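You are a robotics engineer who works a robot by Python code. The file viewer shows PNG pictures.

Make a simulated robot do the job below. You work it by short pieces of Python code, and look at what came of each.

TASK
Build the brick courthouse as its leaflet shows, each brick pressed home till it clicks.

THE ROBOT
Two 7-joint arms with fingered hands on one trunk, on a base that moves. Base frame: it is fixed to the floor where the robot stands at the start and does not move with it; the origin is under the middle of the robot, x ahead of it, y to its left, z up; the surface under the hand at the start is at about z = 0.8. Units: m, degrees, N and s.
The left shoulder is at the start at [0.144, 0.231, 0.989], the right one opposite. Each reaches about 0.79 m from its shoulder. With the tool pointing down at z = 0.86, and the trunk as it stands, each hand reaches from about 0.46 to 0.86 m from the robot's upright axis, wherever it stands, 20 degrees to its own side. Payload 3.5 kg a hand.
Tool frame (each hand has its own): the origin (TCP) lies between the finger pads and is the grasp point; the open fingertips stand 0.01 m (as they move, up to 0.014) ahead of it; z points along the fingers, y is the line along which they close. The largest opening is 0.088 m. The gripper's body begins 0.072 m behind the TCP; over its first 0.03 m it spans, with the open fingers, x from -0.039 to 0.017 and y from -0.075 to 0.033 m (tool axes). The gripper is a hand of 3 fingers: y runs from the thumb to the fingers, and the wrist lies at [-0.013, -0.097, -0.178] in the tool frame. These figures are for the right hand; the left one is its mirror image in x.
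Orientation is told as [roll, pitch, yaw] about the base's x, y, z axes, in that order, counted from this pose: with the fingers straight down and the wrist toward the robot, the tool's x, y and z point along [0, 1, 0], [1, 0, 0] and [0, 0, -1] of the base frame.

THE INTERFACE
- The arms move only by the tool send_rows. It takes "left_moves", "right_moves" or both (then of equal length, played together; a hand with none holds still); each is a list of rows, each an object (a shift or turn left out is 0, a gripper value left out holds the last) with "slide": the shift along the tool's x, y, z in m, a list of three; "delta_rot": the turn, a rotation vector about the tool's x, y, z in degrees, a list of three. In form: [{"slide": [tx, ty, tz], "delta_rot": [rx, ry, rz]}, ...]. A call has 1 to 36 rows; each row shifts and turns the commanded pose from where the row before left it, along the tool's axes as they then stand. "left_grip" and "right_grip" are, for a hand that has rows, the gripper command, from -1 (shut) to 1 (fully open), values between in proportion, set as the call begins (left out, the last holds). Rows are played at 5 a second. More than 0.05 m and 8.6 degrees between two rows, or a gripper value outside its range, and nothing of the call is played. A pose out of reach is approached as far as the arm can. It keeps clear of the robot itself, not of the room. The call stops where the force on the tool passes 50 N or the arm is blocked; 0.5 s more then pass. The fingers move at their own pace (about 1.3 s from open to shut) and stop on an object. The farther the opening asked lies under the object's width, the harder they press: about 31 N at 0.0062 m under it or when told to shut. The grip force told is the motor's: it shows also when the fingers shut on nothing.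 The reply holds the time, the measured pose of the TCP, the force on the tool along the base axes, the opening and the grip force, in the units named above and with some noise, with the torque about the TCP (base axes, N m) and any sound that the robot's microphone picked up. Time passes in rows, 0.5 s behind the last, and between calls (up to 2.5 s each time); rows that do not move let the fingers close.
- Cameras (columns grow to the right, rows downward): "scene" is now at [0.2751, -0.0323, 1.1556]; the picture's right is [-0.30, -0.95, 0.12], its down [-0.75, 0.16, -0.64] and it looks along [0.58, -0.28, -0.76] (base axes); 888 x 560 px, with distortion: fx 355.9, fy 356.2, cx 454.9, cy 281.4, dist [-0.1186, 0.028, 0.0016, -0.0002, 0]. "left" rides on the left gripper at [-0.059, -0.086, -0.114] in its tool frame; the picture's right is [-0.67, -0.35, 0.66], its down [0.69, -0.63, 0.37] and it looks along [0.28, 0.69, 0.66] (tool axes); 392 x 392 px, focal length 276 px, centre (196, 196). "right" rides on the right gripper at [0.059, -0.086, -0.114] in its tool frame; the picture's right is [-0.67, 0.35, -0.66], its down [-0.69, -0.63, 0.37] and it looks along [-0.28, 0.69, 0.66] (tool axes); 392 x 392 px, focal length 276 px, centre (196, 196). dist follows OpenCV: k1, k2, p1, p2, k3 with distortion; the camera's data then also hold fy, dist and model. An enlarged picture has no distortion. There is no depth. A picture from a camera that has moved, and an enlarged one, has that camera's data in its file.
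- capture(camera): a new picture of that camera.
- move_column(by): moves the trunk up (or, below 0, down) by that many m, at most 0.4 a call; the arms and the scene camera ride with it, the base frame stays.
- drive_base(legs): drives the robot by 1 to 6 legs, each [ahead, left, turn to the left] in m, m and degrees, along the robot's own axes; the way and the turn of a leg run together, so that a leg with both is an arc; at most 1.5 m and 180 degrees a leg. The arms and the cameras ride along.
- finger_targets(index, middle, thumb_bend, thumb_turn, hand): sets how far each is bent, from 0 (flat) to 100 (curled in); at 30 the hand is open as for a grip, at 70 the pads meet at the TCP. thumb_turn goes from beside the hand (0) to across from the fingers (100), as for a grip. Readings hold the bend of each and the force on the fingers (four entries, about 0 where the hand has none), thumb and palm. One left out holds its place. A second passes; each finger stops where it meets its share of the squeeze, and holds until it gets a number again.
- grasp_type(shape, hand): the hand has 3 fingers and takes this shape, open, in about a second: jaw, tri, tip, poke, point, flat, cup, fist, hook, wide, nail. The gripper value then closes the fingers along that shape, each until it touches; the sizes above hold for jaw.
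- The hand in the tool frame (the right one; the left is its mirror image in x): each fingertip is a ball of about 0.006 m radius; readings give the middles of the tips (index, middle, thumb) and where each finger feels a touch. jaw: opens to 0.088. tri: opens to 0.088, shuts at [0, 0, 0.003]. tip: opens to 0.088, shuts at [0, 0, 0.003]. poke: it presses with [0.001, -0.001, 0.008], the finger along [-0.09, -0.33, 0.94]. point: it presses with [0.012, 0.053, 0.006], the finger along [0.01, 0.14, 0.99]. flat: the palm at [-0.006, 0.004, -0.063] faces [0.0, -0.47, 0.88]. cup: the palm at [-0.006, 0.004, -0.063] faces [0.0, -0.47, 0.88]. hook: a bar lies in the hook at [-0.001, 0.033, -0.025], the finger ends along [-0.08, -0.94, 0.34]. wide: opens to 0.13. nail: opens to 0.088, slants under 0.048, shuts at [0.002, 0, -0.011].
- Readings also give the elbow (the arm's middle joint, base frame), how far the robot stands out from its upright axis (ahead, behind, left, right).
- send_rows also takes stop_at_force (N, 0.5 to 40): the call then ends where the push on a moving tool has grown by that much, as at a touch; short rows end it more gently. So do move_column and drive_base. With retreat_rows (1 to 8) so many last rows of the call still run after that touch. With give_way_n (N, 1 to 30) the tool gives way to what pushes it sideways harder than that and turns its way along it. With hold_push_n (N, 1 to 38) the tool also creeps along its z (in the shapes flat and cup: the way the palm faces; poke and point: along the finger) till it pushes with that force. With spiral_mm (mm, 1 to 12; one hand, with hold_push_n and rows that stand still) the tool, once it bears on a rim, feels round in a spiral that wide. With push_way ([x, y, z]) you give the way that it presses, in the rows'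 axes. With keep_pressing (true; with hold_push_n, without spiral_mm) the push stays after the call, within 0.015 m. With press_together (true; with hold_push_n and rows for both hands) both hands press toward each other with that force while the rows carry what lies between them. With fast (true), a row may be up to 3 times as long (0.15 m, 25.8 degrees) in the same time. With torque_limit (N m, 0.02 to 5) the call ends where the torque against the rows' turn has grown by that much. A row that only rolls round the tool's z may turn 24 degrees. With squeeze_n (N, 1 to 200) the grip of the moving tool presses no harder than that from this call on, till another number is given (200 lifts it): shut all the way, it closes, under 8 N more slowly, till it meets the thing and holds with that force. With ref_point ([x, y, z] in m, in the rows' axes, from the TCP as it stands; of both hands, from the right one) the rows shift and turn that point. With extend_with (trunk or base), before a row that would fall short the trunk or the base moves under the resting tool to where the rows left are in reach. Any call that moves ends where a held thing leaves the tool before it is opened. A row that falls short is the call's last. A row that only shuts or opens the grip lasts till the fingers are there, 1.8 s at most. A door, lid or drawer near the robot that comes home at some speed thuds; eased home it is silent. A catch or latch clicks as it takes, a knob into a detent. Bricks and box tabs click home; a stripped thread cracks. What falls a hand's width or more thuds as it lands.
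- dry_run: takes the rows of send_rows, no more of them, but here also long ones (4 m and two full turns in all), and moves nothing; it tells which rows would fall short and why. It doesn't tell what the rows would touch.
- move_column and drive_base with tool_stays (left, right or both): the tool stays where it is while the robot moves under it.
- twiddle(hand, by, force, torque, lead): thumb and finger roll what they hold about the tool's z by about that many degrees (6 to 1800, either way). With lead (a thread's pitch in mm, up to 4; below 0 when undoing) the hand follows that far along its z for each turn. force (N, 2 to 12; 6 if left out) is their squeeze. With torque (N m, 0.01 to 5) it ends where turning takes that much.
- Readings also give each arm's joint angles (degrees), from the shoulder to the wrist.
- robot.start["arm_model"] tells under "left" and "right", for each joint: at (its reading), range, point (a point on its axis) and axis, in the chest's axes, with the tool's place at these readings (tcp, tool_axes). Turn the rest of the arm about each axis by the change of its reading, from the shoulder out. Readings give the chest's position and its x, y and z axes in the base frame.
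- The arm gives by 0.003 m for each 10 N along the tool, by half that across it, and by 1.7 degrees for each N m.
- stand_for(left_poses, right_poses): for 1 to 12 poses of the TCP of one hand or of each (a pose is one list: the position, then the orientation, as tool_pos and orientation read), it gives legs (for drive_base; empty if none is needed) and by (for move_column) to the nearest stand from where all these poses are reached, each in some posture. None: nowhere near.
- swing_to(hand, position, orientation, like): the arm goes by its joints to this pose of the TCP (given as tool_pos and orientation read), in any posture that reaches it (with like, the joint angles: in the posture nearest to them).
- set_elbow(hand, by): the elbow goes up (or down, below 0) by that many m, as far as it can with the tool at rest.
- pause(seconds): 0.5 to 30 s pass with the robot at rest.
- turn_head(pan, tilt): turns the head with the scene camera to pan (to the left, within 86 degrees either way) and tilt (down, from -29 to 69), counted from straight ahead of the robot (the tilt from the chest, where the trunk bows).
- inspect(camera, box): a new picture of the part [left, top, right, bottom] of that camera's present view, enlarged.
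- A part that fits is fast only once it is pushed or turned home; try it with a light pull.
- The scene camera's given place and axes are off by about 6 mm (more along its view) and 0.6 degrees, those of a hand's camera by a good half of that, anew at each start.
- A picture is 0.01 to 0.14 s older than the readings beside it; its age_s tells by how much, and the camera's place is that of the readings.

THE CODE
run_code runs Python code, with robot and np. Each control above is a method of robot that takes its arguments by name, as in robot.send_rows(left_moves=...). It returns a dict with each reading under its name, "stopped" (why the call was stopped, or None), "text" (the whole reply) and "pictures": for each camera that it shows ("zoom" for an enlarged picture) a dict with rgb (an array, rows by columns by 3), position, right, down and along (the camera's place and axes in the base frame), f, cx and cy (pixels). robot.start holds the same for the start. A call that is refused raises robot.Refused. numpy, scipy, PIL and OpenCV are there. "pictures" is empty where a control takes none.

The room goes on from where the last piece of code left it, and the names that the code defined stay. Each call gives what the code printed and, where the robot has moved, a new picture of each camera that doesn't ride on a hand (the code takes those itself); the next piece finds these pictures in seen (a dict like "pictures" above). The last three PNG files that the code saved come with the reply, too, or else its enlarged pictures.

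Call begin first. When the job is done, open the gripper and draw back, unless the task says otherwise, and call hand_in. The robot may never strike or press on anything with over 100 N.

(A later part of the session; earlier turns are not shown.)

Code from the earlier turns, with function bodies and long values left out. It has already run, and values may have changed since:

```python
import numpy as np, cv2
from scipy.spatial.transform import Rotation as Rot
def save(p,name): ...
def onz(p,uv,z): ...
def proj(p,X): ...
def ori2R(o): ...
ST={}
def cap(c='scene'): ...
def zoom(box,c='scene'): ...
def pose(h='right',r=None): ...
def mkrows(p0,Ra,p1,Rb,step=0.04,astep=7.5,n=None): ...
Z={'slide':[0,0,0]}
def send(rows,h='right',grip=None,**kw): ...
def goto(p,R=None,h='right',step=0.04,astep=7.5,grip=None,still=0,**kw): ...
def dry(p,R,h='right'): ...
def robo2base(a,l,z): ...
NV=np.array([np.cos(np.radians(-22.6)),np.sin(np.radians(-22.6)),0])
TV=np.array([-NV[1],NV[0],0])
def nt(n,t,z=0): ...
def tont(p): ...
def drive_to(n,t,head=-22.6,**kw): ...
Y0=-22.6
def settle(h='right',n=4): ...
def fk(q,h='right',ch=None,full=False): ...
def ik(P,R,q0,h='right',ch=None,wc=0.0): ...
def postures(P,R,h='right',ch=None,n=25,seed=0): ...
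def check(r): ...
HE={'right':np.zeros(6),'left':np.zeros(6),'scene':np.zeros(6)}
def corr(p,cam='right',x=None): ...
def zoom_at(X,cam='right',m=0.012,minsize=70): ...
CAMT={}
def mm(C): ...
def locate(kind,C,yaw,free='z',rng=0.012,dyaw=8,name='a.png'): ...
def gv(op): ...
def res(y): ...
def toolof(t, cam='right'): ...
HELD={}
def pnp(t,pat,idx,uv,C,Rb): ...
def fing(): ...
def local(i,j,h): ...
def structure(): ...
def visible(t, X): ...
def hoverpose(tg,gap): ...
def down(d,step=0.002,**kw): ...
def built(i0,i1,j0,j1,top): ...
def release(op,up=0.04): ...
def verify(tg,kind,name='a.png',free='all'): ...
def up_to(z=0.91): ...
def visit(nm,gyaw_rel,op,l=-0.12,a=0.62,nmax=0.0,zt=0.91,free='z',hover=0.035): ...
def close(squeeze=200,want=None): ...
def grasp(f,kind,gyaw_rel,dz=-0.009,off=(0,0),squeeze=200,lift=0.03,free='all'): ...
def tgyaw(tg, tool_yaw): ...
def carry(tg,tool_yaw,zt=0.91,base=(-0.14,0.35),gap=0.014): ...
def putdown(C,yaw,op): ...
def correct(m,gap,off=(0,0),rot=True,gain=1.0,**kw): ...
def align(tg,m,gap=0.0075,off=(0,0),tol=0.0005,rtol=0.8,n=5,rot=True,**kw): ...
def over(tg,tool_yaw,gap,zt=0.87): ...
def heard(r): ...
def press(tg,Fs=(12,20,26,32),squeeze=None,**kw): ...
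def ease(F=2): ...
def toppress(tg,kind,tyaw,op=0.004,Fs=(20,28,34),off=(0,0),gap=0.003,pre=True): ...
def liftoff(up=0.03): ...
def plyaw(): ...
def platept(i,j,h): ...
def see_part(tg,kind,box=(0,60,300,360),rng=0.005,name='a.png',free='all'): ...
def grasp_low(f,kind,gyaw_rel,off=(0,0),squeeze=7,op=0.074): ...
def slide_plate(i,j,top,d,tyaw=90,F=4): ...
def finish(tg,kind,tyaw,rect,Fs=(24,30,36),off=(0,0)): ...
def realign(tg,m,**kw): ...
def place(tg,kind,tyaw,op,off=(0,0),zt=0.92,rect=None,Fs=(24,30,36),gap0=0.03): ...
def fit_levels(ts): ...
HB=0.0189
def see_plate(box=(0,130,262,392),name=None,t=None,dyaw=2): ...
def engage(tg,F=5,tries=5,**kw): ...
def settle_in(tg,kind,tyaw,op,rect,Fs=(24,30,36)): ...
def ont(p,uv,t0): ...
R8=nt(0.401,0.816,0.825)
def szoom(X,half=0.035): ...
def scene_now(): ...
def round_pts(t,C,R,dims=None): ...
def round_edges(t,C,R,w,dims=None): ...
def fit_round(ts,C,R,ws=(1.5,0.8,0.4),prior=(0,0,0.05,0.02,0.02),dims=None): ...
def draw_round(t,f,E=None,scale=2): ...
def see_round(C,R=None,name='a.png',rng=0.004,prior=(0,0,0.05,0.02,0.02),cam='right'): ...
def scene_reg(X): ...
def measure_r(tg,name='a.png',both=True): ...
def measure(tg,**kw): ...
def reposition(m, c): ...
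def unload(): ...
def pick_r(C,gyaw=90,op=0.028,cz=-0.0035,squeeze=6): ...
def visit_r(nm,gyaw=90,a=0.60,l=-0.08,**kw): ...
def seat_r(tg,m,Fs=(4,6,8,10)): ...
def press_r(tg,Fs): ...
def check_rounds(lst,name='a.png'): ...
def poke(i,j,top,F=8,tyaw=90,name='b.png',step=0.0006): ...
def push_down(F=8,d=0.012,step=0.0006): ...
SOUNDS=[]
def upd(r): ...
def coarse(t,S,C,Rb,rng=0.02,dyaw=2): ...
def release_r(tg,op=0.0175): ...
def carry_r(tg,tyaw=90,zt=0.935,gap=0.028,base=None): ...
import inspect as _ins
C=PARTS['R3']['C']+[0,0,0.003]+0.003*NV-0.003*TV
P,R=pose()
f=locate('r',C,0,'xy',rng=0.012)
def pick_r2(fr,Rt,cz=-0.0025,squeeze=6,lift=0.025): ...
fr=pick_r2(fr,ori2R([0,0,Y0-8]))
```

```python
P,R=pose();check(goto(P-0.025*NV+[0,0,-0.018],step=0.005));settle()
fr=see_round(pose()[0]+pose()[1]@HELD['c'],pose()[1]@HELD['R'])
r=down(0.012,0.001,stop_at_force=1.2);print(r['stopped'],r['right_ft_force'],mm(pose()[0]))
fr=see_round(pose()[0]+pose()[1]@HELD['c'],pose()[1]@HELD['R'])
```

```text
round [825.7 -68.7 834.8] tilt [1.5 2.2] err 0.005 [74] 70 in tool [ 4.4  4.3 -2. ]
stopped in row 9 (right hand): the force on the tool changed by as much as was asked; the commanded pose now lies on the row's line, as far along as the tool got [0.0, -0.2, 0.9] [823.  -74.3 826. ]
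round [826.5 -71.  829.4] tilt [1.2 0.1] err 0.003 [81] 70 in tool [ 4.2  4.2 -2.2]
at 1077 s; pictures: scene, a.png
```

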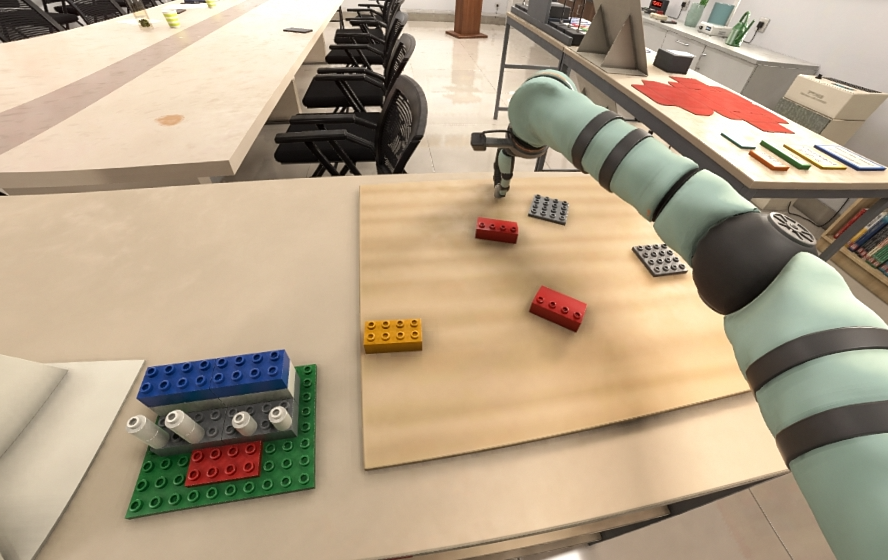

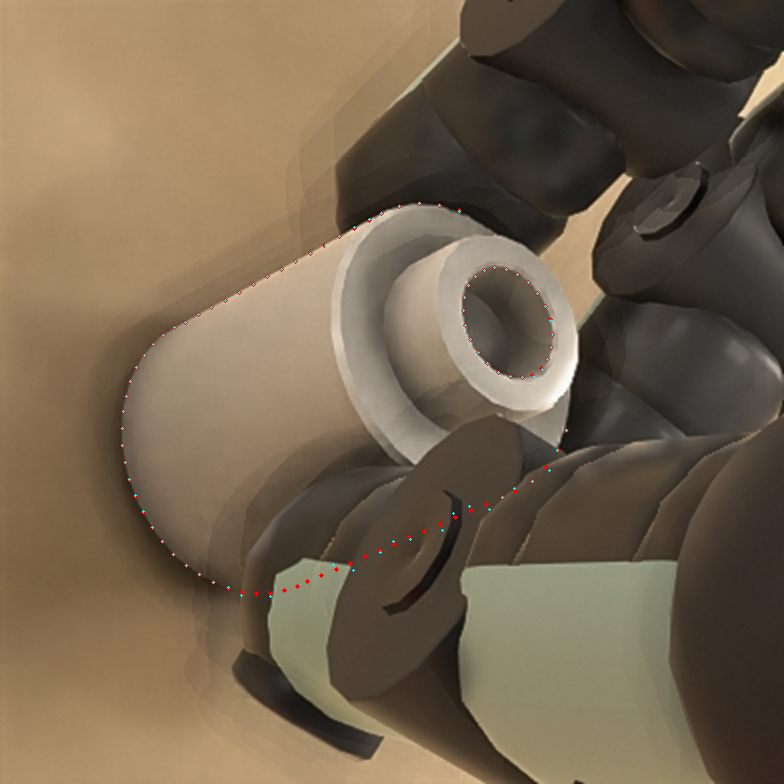

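```python
r=send([Z]*4,grip=-1,squeeze_n=1);r=send([Z]*4,grip=gv(0.027));settle();fr=see_round(fr['C'])
def regrip_r(fr,cz=-0.003,squeeze=6,lift=0.025,cx=0.0):
    c=np.array([cx,0.0035,cz])
    for k in range(5):
        e=fr['Rt'].T@(fr['C']-fr['P'])-c
        if abs(e[0])<0.0007 and np.abs(e).max()<0.0013: break
        check(send(mkrows(fr['P'],fr['Rt'],fr['P']+fr['Rt']@e*(1 if k==0 else 0.8),fr['Rt'],0.006)));settle();fr=see_round(fr['C'])
    r=send([Z]*3,grip=gv(0.019),squeeze_n=squeeze);r=send([Z]*5,grip=-1,squeeze_n=squeeze);upd(robot.pause(seconds=1));fing();fr=see_round(fr['C'])
    c=fr['Rt'].T@(fr['C']-fr['P'])
    if abs(c[0])>0.002: print('OFF CENTRE, not lifting');return fr
    P,R=pose();r=check(goto(P+[0,0,lift],step=0.005));settle();fing();fr=see_round(fr['C']+pose()[0]-P,fr['R'])
    HELD.update(kind='r',c=fr['Rt'].T@(fr['C']-fr['P']),R=fr['Rt'].T@fr['R']);return fr
fr=regrip_r(fr)
```

```text
round [826.1 -71.2 829.1] tilt [ 0.1 -0.2] err 0.008 [88] 85 in tool [ 4.1  3.7 -2.1]
round [825.3 -70.6 828.3] tilt [ 0.  -0.1] err 0.008 [88] 85 in tool [ 0.1  4.2 -3.3]
   tips [[7.2, 9.4, 3.6], [-7.7, 9.3, 2.7], [-0.4, -12.0, 1.9]] forces [3.0, 2.0, 0.1, 0.0, 5.1, 0.1] open 0.0094 gf 6.4 ['right_touch: [[0.0056, 0.0055, 0.003], [-0.0038, 0.0054, 0.0016], [-0.0005, -0.0072, 0.002]]']
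round [823.5 -70.6 828.7] tilt [ 0.4 -0.9] err 0.016 [78] 68 in tool [-0.2  2.5 -3.6]
   tips [[7.8, 10.0, 2.6], [-7.7, 9.3, 2.7], [-0.4, -12.0, 1.9]] forces [3.2, 2.0, 0.0, 0.0, 5.2, 0.1] open 0.009 gf 6.0 ['right_touch: [[0.0065, 0.0068, 0.0035], [-0.0042, 0.0059, 0.0026], [0.0005, -0.0087, 0.0021]]']
weak stud 0.0
round [817.  -67.7 862.2] tilt [-8.  -3.9] err 0.113 [69] 36 in tool [  1.6  -5.2 -11.6]
at 1088 s; pictures: scene, a.png
```

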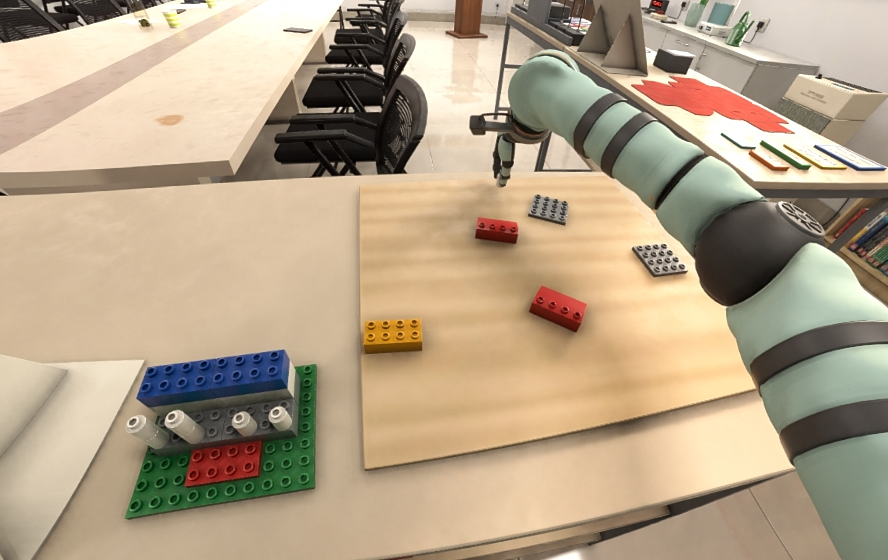

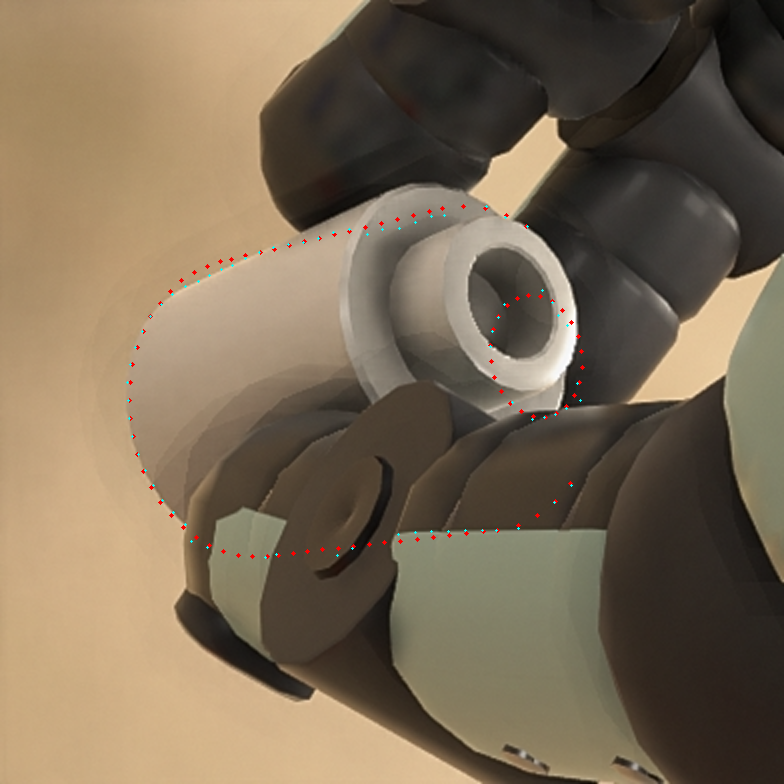

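```python
P,R=pose();fr=see_round(P+R@np.array([-0.0002,0.0025,-0.0036]))
HELD.update(kind='r',c=fr['Rt'].T@(fr['C']-fr['P']),R=fr['Rt'].T@fr['R'])
assert np.linalg.norm(HELD['c']-[0,0.0025,-0.0036])<0.002
tg=dict(i=8,j=3,top=3*HB,H=HB)
check(goto(P-0.05*NV+[0,0,0.04]));check(goto(P-0.15*NV+[0,0,0.08]))
m=carry_r(tg,tyaw=112,zt=0.935,gap=0.026)
```

```text
round [825.1 -70.5 853.7] tilt [ 0.5 -1.3] err 0.006 [77] 70 in tool [-0.2  3.1 -3.1]
base n,t [-0.1435  0.2315] -22.4 None
[102.7, 34.7, -45.5, 67.9, 146.5, -115.5, -19.5]
err n,t,z [ 4.   -1.46 27.73] rot [-1.1 -4.3 -0. ] | hand c [ 0.4  2.8 -3.9] | studs 38/15 fit 0.047/0.054 [75, 73] 115 plate [444.5 287.6 808.7] 4.55 F [-0.6, 0.4, 0.7]
at 1099 s; pictures: scene, a.png
```

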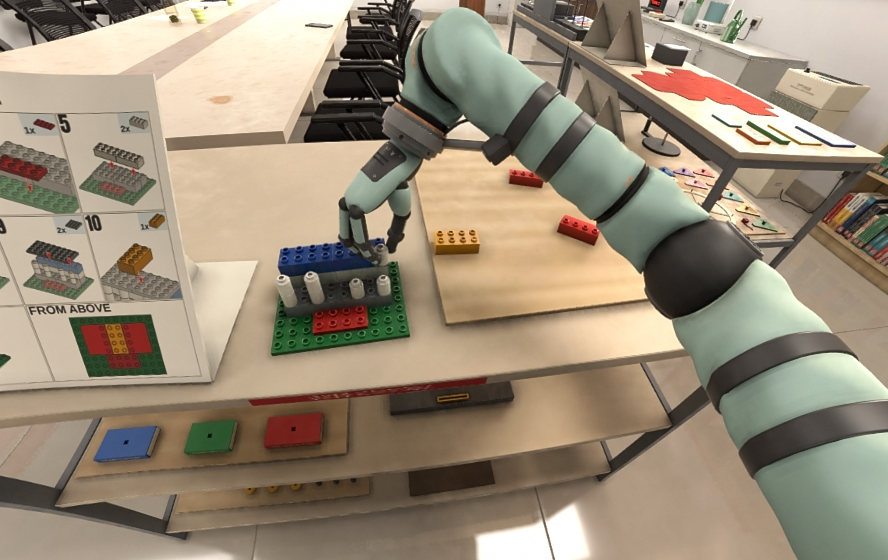

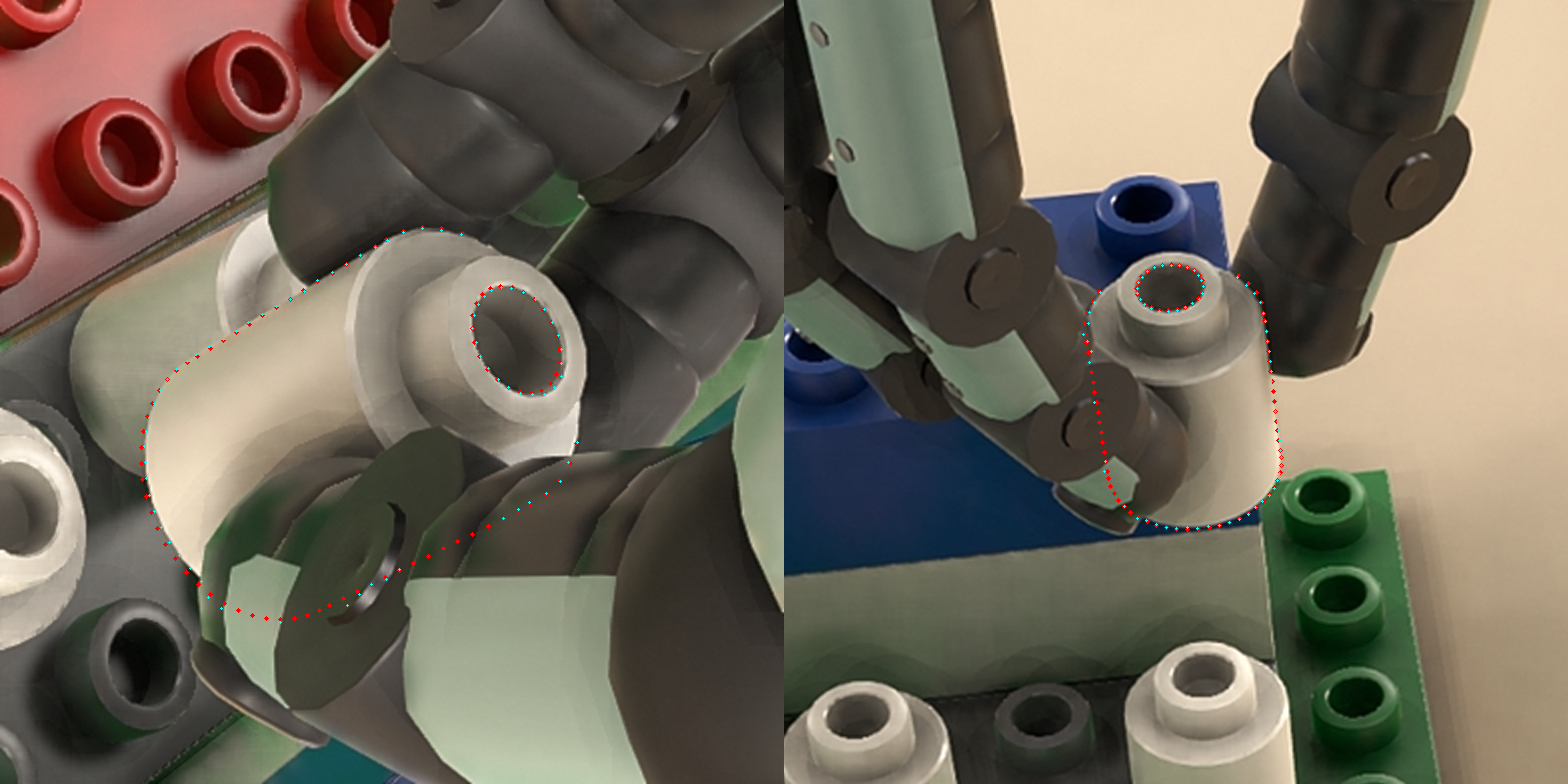

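```python
m=measure(tg)
m=align(tg,m,0.010,rot=False,tol=0.001,n=2);m=measure(tg)
m,ok=seat_r(tg,m,Fs=(4,6,8,10,12));print(ok)
```

```text
err n,t,z [ 3.96 -1.46 27.75] rot [-1.1 -4.1 -0. ] | hand c [ 0.4  2.8 -3.9] | studs 38/15 fit 0.050/0.065 [68, 74] 105 plate [444.5 287.6 808.7] 4.55 F [-0.6, 0.4, 0.7]
err n,t,z [-0.23  1.17 11.27] rot [-0.8 -3.6 -0. ] | hand c [ 0.5  2.6 -4.1] | studs 33/15 fit 0.051/0.081 [69, 74] 97 plate [443.1 287.7 808. ] 4.58 F [-0.7, 0.7, 1.9]
err n,t,z [ 0.84 -0.61  9.67] rot [-2.4 -2.3  0. ] | hand c [-0.2  2.2 -4. ] | studs 35/16 fit 0.055/0.059 [71, 74] 110 plate [444.2 287.1 808.8] 4.58 F [0.3, 0.4, -0.1]
err n,t,z [ 0.95 -0.56  9.65] rot [-2.4 -2.7 -0. ] | hand c [-0.2  2.3 -4. ] | studs 35/16 fit 0.055/0.057 [70, 74] 112 plate [444.2 287.1 808.8] 4.57 F [0.3, 0.4, -0.1]
err n,t,z [-0.13 -0.11  8.84] rot [ 0.8 -0.1 -0. ] | hand c [ 0.4  2.2 -3.9] | studs 35/17 fit 0.051/0.067 [70, 75] 109 plate [444.9 288.8 808.9] 4.58 F [1.0, 0.7, 0.5]
err n,t,z [-0.07 -0.06  6.32] rot [ 0.7 -0.  -0. ] | hand c [ 0.4  2.2 -4. ] | studs 33/17 fit 0.051/0.065 [68, 75] 101 plate [444.8 288.8 807.9] 4.68 F [0.8, -0.1, -0.6]
touch True [0.1, 0.1, 2.0] None
err n,t,z [ 0.11 -0.18  3.72] rot [ 1.9 -1.1 -0. ] | hand c [ 0.5  2.2 -4.1] | studs 31/16 fit 0.049/0.069 [69, 74] 93 plate [443.2 287.5 808.5] 4.64 F [0.1, 0.1, 2.0]
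press 4 [0.18, 0.09, 2.82] [4.8, 3.6, 0.1, 0.0, 5.8, 0.0] HEARD None
err n,t,z [ 0.05 -0.15  2.92] rot [ 1.1 -0.7 -0. ] | hand c [ 0.4  2.2 -4.5] | studs 31/16 fit 0.046/0.073 [70, 73] 92 plate [443.7 287.8 807.9] 4.59 F [0.0, -0.6, 2.8]
   *** SOUND 1108.4 click
press 6 [0.53, 0.08, 3.74] [4.9, 3.6, 0.0, 0.1, 6.5, 0.0] HEARD click
err n,t,z [-0.22  0.11  0.37] rot [-0.5 -0.2 -0. ] | hand c [ 0.2  2.5 -4.8] | studs 30/15 fit 0.042/0.049 [69, 71] 120 plate [445.2 287.5 809.1] 4.54 F [1.2, -0.1, 6.4]
True
at 1108 s; pictures: scene, a.png
```

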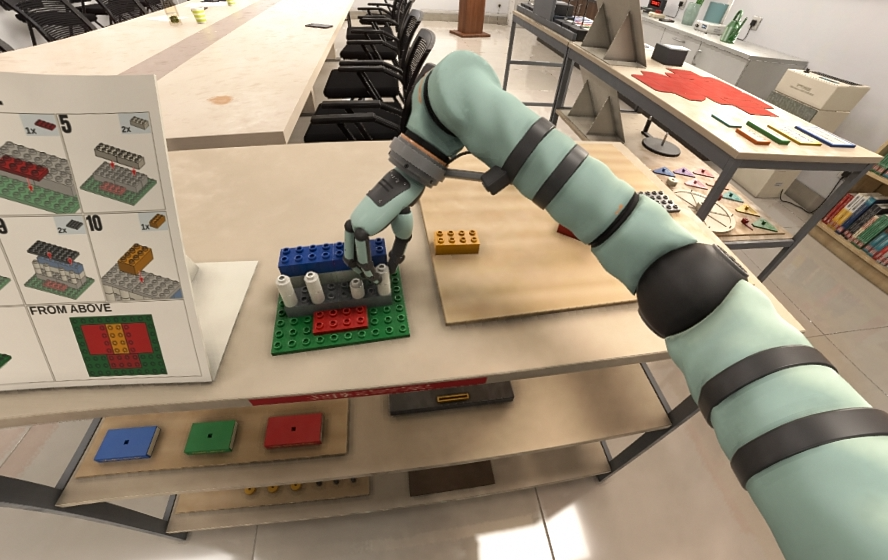

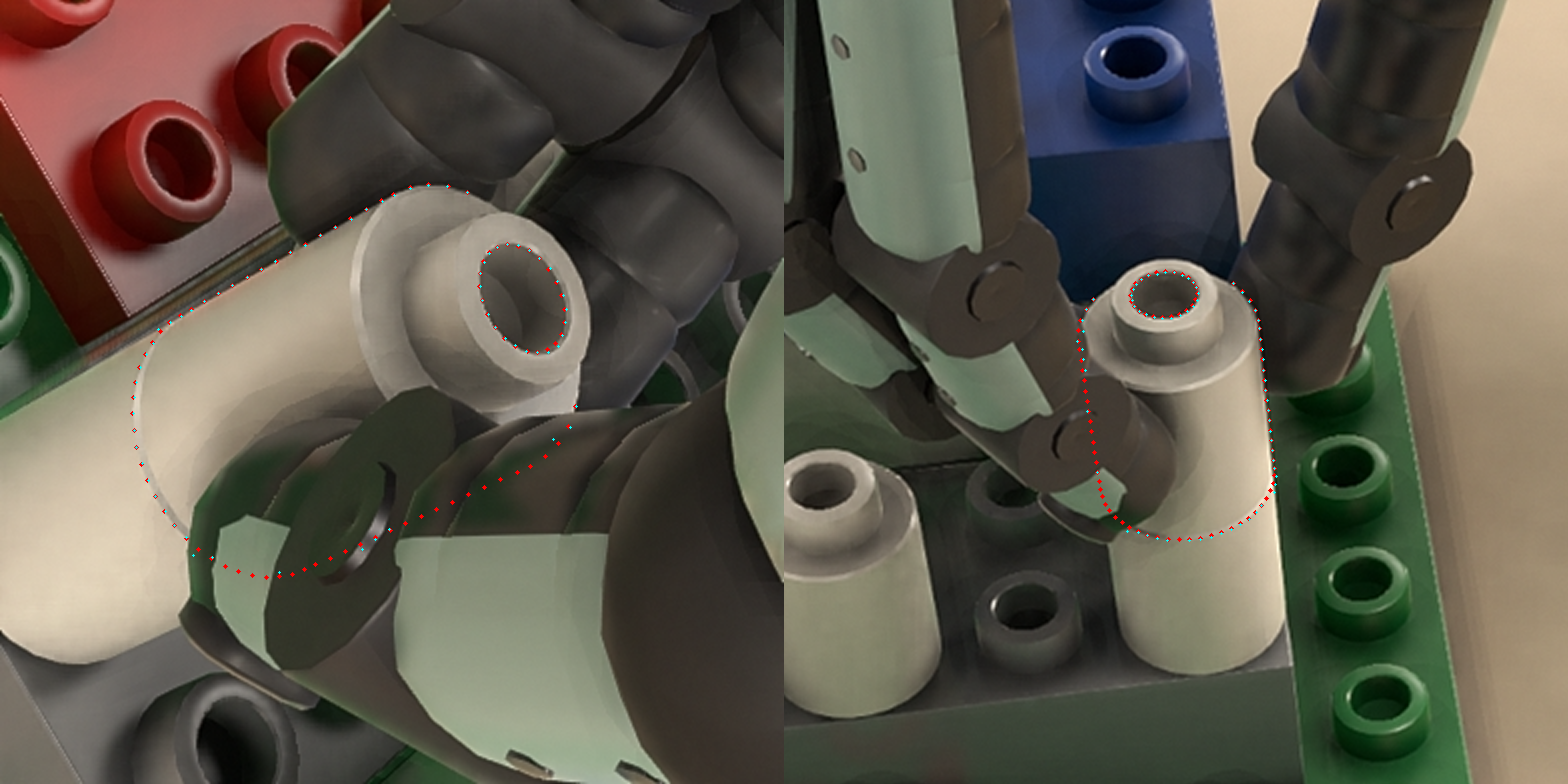

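```python
m=release_r(tg);built(8,8,3,3,3*HB);print(SOUNDS[-4:])
up_to(0.95)
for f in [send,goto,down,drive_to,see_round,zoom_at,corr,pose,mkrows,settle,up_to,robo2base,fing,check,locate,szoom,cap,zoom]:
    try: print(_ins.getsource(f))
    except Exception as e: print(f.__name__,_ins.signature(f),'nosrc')
```

```text
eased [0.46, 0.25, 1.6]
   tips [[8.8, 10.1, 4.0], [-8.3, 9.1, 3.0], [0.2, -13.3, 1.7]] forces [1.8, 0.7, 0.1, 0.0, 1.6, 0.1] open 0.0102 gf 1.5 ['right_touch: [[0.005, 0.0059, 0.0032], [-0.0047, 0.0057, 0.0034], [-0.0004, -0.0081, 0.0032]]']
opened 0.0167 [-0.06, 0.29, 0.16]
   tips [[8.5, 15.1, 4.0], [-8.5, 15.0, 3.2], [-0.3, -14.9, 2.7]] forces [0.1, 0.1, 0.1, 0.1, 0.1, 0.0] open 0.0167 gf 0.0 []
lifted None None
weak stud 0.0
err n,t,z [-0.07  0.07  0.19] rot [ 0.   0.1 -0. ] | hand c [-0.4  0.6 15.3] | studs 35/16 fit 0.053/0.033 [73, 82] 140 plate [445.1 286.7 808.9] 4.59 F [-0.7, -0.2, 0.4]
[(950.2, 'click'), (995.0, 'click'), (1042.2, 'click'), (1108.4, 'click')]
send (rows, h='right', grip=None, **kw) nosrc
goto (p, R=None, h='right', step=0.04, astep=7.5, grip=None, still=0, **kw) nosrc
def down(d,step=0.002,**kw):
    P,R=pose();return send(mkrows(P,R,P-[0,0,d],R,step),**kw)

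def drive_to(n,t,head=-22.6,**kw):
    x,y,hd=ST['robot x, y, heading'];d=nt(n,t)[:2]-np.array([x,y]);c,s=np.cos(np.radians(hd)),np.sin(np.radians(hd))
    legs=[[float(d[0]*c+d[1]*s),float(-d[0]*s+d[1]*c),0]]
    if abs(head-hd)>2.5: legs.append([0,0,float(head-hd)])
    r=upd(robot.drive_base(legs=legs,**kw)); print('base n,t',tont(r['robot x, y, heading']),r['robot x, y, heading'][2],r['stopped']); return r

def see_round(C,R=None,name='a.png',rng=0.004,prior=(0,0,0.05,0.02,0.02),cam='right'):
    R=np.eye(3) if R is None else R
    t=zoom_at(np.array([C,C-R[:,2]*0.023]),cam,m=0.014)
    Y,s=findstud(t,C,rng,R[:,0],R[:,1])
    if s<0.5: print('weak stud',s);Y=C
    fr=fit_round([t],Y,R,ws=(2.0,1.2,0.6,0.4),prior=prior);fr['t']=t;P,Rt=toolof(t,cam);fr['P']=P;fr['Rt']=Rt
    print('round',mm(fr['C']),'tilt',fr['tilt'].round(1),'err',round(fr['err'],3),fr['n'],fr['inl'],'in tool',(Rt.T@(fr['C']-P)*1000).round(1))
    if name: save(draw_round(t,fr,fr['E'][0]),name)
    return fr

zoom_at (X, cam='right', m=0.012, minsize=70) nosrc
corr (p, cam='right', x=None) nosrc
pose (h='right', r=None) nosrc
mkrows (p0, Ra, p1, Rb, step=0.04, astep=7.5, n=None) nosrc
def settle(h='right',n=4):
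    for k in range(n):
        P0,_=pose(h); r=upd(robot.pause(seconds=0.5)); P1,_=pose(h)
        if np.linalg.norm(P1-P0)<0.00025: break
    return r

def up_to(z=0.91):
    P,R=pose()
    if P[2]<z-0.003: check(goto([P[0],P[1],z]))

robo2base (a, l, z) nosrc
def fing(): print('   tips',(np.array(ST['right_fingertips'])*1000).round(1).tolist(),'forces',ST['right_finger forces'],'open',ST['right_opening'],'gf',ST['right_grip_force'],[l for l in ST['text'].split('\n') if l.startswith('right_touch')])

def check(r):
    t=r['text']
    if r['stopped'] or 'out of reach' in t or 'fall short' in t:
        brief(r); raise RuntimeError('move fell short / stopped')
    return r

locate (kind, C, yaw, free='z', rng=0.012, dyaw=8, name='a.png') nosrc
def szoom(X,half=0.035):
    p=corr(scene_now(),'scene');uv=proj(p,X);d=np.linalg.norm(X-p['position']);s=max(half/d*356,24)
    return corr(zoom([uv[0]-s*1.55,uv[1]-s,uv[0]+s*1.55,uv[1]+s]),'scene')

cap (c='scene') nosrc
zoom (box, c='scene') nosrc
at 1116 s; pictures: scene, a.png
```

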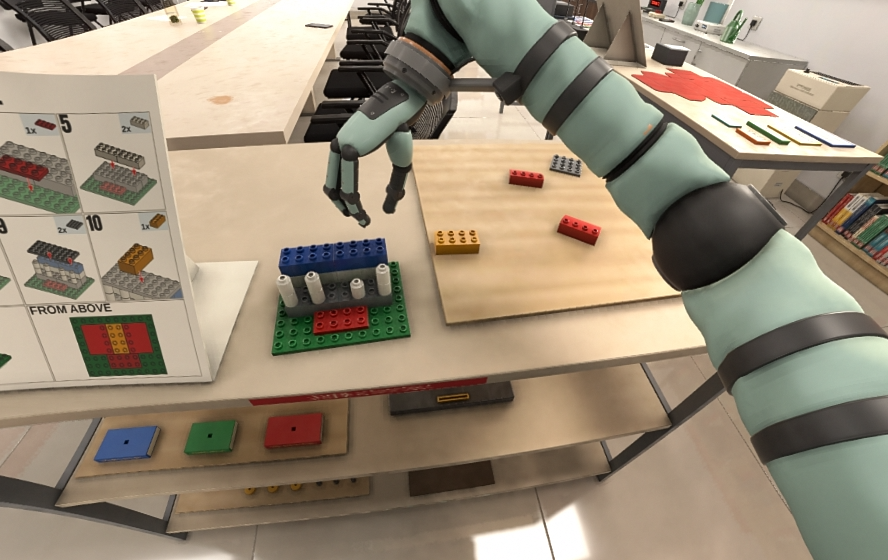

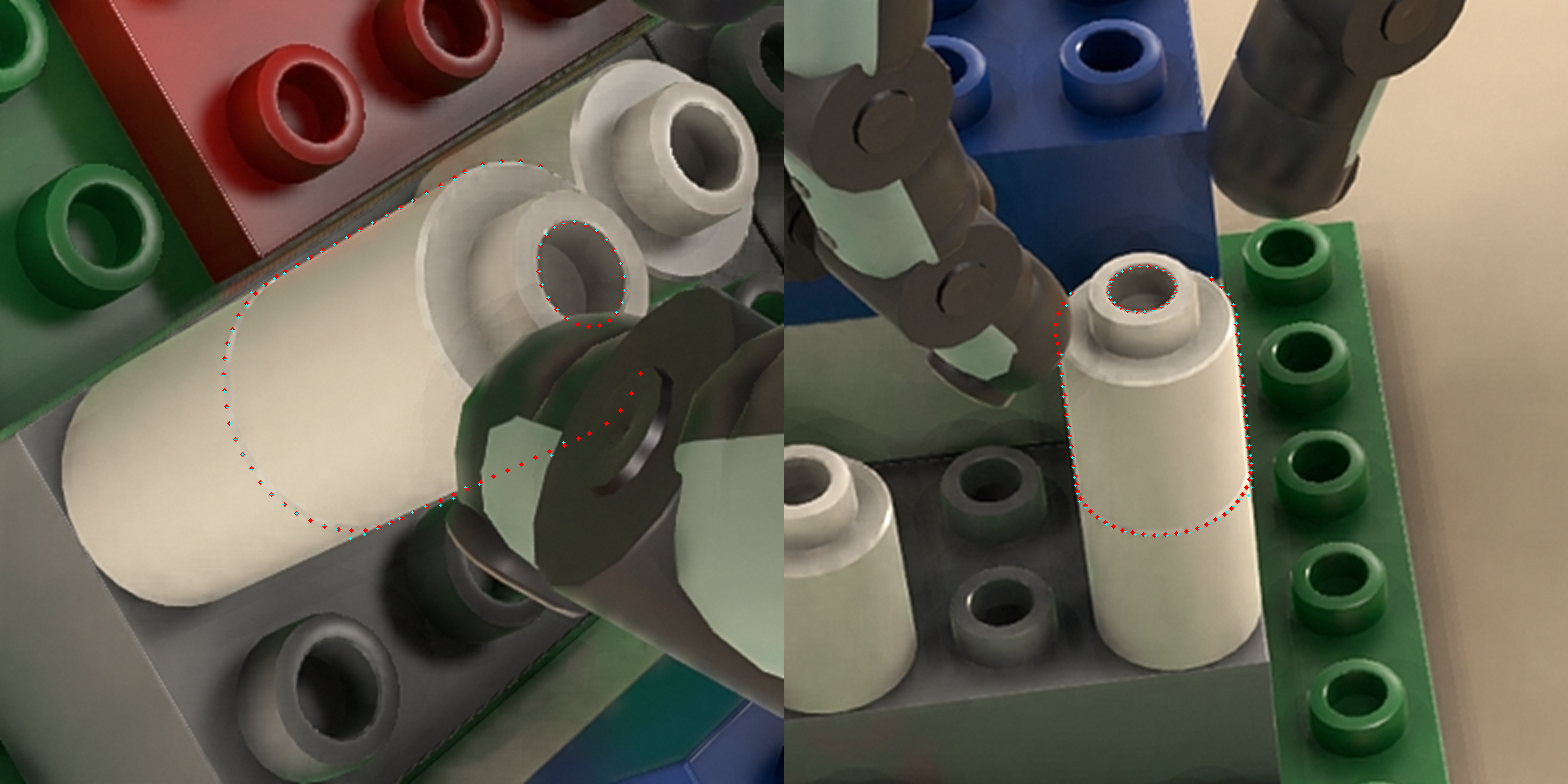

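```python
check(goto(robo2base(0.56,-0.10,0.96),ori2R([0,0,Y0+70])))
check(goto(robo2base(0.52,-0.2,0.96),ori2R([0,0,Y0+30])))
r=drive_to(-0.45,0.35);assert not r['stopped']
upd(robot.turn_head(pan=70,tilt=30));save(cap('scene'),'a.png')
print([l for l in ST['text'].split('\n') if 'stands out' in l or 'elbow' in l or 'tool_pos' in l])
```

```text
base n,t [-0.4503  0.3473] -22.1 None
[]
at 1124 s; pictures: scene, a.png
```

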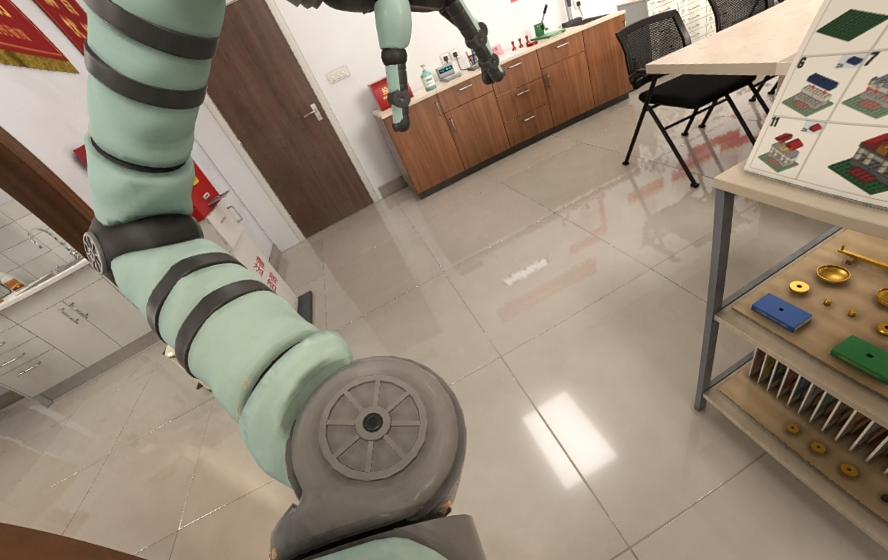

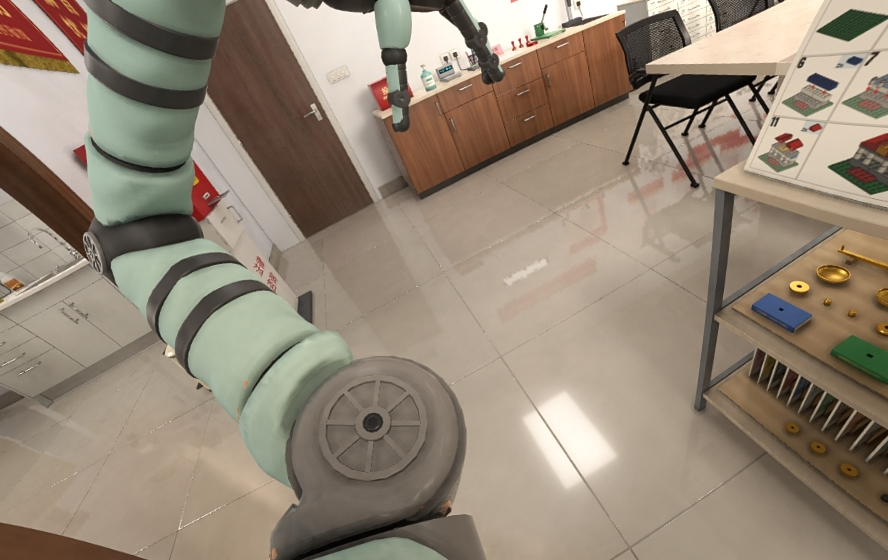

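```python
r=drive_to(-0.40,1.6);assert not r['stopped']
r=drive_to(0.2,1.68);assert not r['stopped']
r=upd(robot.drive_base(legs=[[0,0,-90]]));print(r['stopped'],r['robot x, y, heading'],tont(r['robot x, y, heading']))
upd(robot.turn_head(pan=10,tilt=20))
print(r['text'])
```

```text
base n,t [-0.3957  1.6301] -22.4 None
base n,t [0.1882 1.6792] -22.5 None
None [0.8197, 1.4758, -112.5] [0.1896 1.6775]
time: 1138.8
left_tool_pos: [1.0595, 1.0351, 1.1234]
left_orientation: [0.2, -0.1, -97.2]
left_ft_force: [-0.4, 0.4, -0.1]
left_moment: [0.02, 0.03, 0.0]
left_opening: 0.0877
left_grip_force: 0.0
left_shape: jaw
left_bend: [30.0, 30.0, 30.0, 97.0]
left_finger forces: [0.0, 0.0, 0.0, 0.0, 0.0, 0.0]
left_fingertips: [[-0.005, 0.0493, 0.0028], [0.0088, 0.0497, 0.0031], [-0.0005, -0.05, 0.0013]]
left_joint angles: [93.3, 146.4, -23.1, 115.1, 163.9, -114.1, 70.1]
left_elbow: [1.2411, 1.2966, 1.1246]
right_tool_pos: [0.4385, 1.0729, 0.9577]
right_orientation: [0.2, -0.2, -82.6]
right_ft_force: [0.2, -0.2, 0.4]
right_moment: [0.03, 0.0, -0.02]
right_opening: 0.0167
right_grip_force: 0.0
right_shape: tri
right_bend: [61.0, 62.0, 62.0, 100.0]
right_finger forces: [0.1, 0.0, 0.0, 0.0, 0.0, 0.1]
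right_fingertips: [[0.0085, 0.0151, 0.004], [-0.0085, 0.015, 0.0032], [-0.0003, -0.0149, 0.0027]]
right_joint angles: [99.6, 89.2, -45.8, 122.4, 120.4, -88.2, 59.3]
right_elbow: [0.2559, 1.3938, 1.0519]
trunk travel left (down, up): [-0.074, 0.38]
robot x, y, heading: [0.8197, 1.4758, -112.5]
stands out: [0.567, 0.25, 0.534, 0.554]
chest position: [0.7865, 1.3989, 0.9768]
chest axes: [[-0.3514, -0.8588, -0.3728], [0.9255, -0.3788, 0.0002], [-0.1414, -0.3449, 0.9279]]
head pan, tilt: [70.1, 30.1]
at 1140 s; pictures: scene
```

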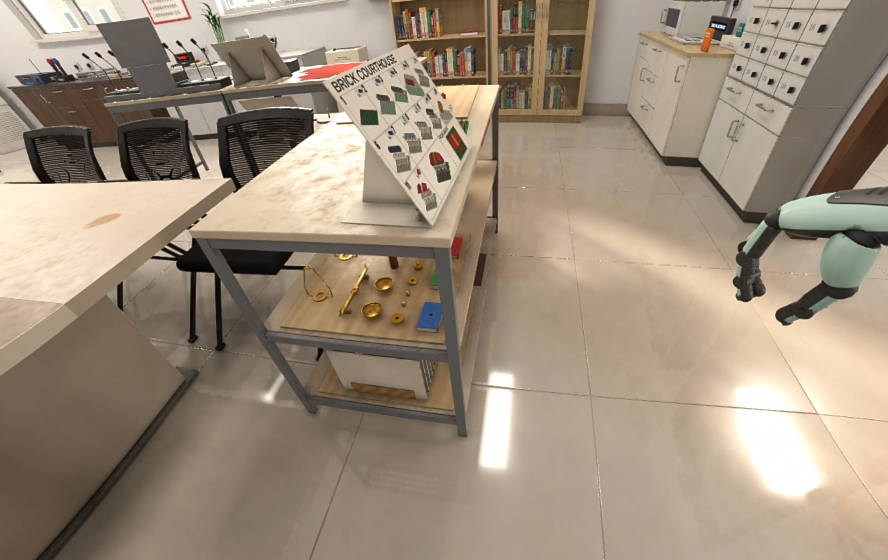

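```python
r=drive_to(0.38,1.43,head=-112.6);assert not r['stopped']
upd(robot.turn_head(pan=5,tilt=25))
z1=szoom(R8,0.06);save(z1,'a.png');print(proj(z1,R8))
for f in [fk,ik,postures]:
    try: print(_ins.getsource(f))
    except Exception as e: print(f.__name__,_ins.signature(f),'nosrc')
print(HE,CAMT)
```

```text
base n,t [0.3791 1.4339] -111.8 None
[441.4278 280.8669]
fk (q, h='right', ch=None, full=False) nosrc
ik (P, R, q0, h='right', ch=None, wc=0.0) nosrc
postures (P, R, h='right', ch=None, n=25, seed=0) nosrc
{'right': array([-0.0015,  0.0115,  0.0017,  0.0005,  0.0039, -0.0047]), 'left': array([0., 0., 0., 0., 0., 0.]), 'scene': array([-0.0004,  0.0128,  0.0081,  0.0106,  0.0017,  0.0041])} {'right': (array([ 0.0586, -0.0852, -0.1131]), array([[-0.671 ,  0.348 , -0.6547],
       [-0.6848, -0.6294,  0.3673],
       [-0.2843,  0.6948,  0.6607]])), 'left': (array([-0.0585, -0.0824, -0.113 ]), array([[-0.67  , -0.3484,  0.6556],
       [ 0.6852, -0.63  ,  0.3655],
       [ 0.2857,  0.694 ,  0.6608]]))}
at 1144 s; pictures: scene, a.png
```

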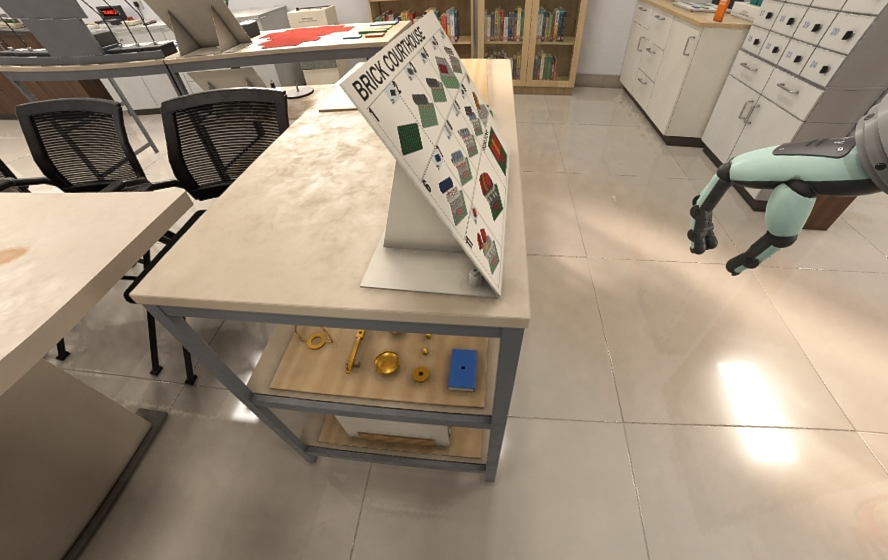

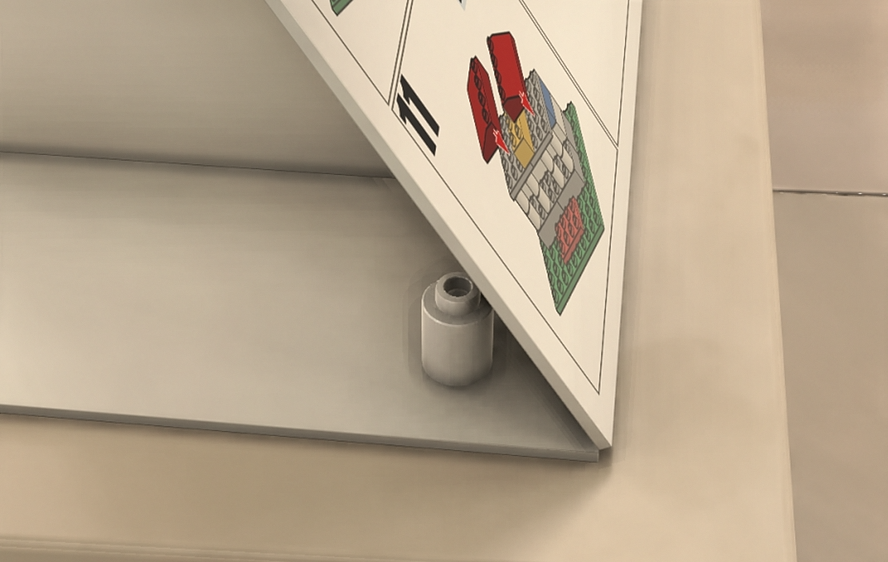

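```python
print('stud',mm(onz(z1,(456,287),0.8247)))
print('foot corner',mm(onz(z1,(598,449),0.8015)),'foot edge',mm(onz(z1,(0,405),0.8015)),mm(onz(z1,(300,427),0.8015)))
print('gusset',mm(onz(z1,(0,152),0.8015)),mm(onz(z1,(390,177),0.8015)))
def ont(p,uv,t):
    a=onz(p,uv,0.5);o=p['position'];d=a-o;s=(t-tont(o)[1])/(tont(a)[1]-tont(o)[1]);return o+s*d
tE=tont(onz(z1,(598,449),0.8015))[1]
print('edge',mm(ont(z1,(266,0),tE)),mm(ont(z1,(450,250),tE)),mm(ont(z1,(594,446),tE)))
print(mm(z1['position']))
def Rtilt(th,yaw=0):
    # fingers toward -n and down; closing along t with thumb on +t
    R0=ori2R([0,0,Y0-90+yaw]);ax=np.array([TV[0],TV[1],0])
    R=Rot.from_rotvec(ax*np.radians(th)).as_matrix()@R0
    return R
R=Rtilt(45);print([ (np.round([v@NV,v@TV,v[2]],2)) for v in R.T])
for h in ('left','right'):
    ps=postures(R8-[0,0,0.009],R,h)
    print(h,ps if ps is not None else None)
```

```text
stud [397.8 817.3 824.7]
foot corner [365.9 840.7 801.5] foot edge [496.5 837.7 801.5] [429.9 839.2 801.5]
gusset [514.2 755.  801.5] [417.5 757.8 801.5]
edge [430.4 840.7 917.5] [397.6 840.7 858.2] [366.7 840.7 802.4]
[ 377.8 1146.9 1154.4]
[array([ 0.71,  0.  , -0.71]), array([ 0., -1., -0.]), array([-0.71, -0.  , -0.71])]
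left [(array([ 57.7872,  14.7216,  -7.041 , 107.0631,  64.6975, -98.3667,  82.4936]), np.float64(36.936916534584356), array([1.0158, 0.7665, 0.7412])), (array([113.061 ,  62.366 , -97.5432, 108.9356,  49.5861, -29.5815, 131.599 ]), np.float64(35.06436631587209), array([1.1134, 0.663 , 1.0331])), (array([ 111.1419,   62.5249,  -95.0029,  108.9355, -144.3092,   30.7972,  -66.4094]), np.float64(19.690814754887953), array([1.1158, 0.6624, 1.0263])), (array([  76.6427,   52.6725,  -48.066 ,  108.1805, -144.3865,   58.9699, -108.2385]), np.float64(19.613474287025184), array([1.1258, 0.675 , 0.8831])), (array([ 141.3708,   49.742 , -137.1085,  108.0406,  -11.2381,  -20.1855, -150.858 ]), np.float64(9.891537940615052), array([1.0407, 0.6947, 1.1355])), (array([ 143.7006,   47.2769, -140.8664,  107.9212,  150.6647,   21.5351,   28.9252]), np.float64(6.133611508583186), array([1.029 , 0.7009, 1.1443]))]
right [(array([ 123.4806,   11.4019,  -95.2324,   64.773 ,  107.5656, -130.1458,  108.6984]), np.float64(33.85420438138482), array([0.6219, 0.8304, 1.0211])), (array([ 137.502 ,    6.8679, -118.4703,   64.4338, -128.7392,  106.6544, -147.5254]), np.float64(24.474586193399034), array([0.6629, 0.8429, 1.0747])), (array([  84.7112,  -14.4898,  -19.9976,   63.4647,   16.463 , -146.5216,   69.5678]), np.float64(8.510233693104318), array([0.6949, 0.8715, 0.8376])), (array([  82.7542,  -20.9652,   -9.8777,   63.317 ,   -4.2202, -135.846 ,   56.6239]), np.float64(2.0347585514381556), array([0.7217, 0.8828, 0.8324]))]
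at 1144 s; pictures: none, as the robot has not moved
```

```python
r=upd(robot.grasp_type(shape='tip',hand='right'));fing();print(ST['right_bend'])
r=send([Z]*4,grip=gv(0.028),squeeze_n=200);upd(robot.pause(seconds=0.5));fing();print(ST['right_bend'])
save(cap('right'),'b.png')
P,R=pose();save(szoom(P+[0,0,0.04],0.09),'a.png')
```

```text
tips [[0.2, 45.5, 2.5], [-7.8, -1.8, -38.2], [0.1, -49.6, 0.6]] forces [0.0, 0.0, 0.0, 0.1, 0.0, 0.0] open 0.0769 gf 0.1 []
[33.0, 92.0, 37.0, 99.0]
   tips [[-0.1, 20.2, 2.7], [-7.1, -3.5, -38.8], [0.2, -21.3, 2.4]] forces [0.0, 0.1, 0.1, 0.0, 0.0, 0.0] open 0.029 gf 0.0 []
[57.0, 93.0, 57.0, 100.0]
Traceback (most recent call last):
  File "code147", line 4, in <module>
    P,R=pose();save(szoom(P+[0,0,0.04],0.09),'a.png')
                    ~~~~~^^^^^^^^^^^^^^^^^^^
  File "code101", line 6, in szoom
    return corr(zoom([uv[0]-s*1.55,uv[1]-s,uv[0]+s*1.55,uv[1]+s]),'scene')
                ~~~~^^^^^^^^^^^^^^^^^^^^^^^^^^^^^^^^^^^^^^^^^^^^^
Refused: 890 is not a number from 0 to 888
at 1148 s; pictures: scene, b.png
```

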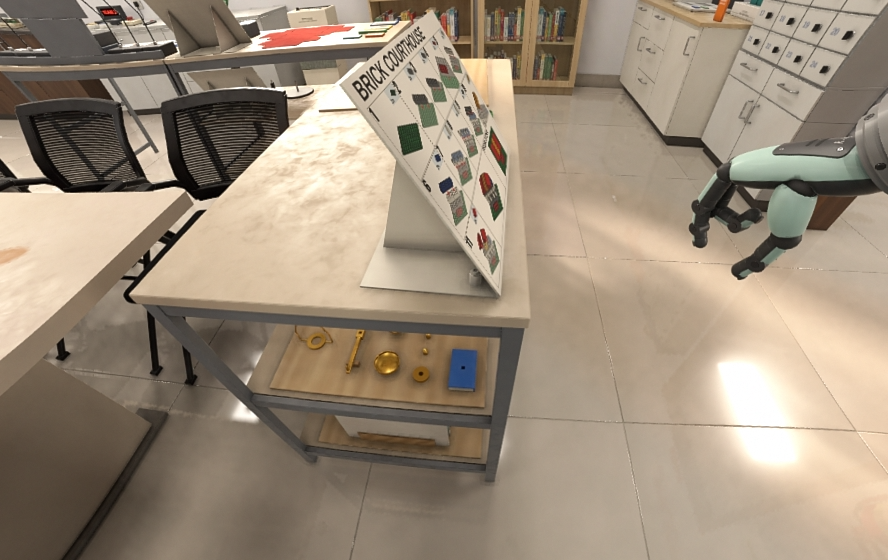

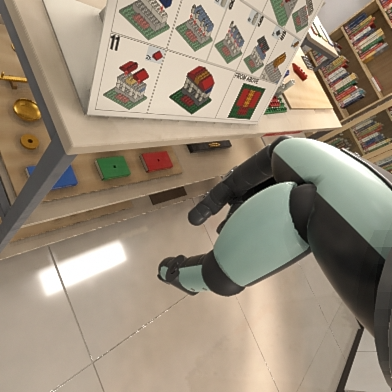

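```python
r=drive_to(0.45,1.46,head=-112.6);assert not r['stopped']
print(mm(pose()[0]))
TH=52;Rg=Rtilt(TH)
P,R=pose();n_,t_=tont(P)
check(goto(nt(0.36,0.955,0.96),Rtilt(10)));print(ST['right_joint angles'],mm(np.array(ST['right_elbow'])))
print(dry(nt(0.52,0.955,0.90),Rg,'right')['text'][:300])
for P_ in (nt(0.52,0.955,0.90),nt(0.50,0.817,0.86),nt(0.40,0.817,0.8155)):
    print([ (q.round(0),round(mg),mm(e)) for q,mg,e in postures(P_,Rg,'right')[:2]])
```

```text
base n,t [0.4526 1.4624] -112.3 None
[254.6 937.9 956.5]
[133.4, 60.9, -75.5, 121.5, 124.9, -121.8, 126.9] [  90.2 1075.7 1129.4]
right hand would fall short: row 3 (row 3: the arm would meet the robot's body; short by 0.021 m and 5.0 degrees; the last pose is in reach with the trunk moved by 0.1 m; with extend_with the robot looks for a place from which the rows are in reach)
right fingertips at the last pose, as now bent (ba
[(array([ 155.,    1., -113.,   73., -125.,  125., -156.]), 15, array([ 401.2, 1122.2, 1140. ]))]
[(array([ 122.,   -2.,  -85.,   38.,   95., -133.,   90.]), 21, array([ 386.6, 1061.5,  999.3])), (array([ 104.,  -15.,  -22.,   37.,   21., -138.,   69.]), 8, array([ 408.2, 1084.8,  923.5]))]
[(array([ 137.,   14., -124.,   71., -132.,  105., -149.]), 23, array([ 324.5, 1046.3, 1082.7])), (array([ 80.,  -6., -21.,  70.,  80., 142., 126.]), 17, array([ 335.6, 1086.4,  816.3]))]
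at 1151 s; pictures: scene
```

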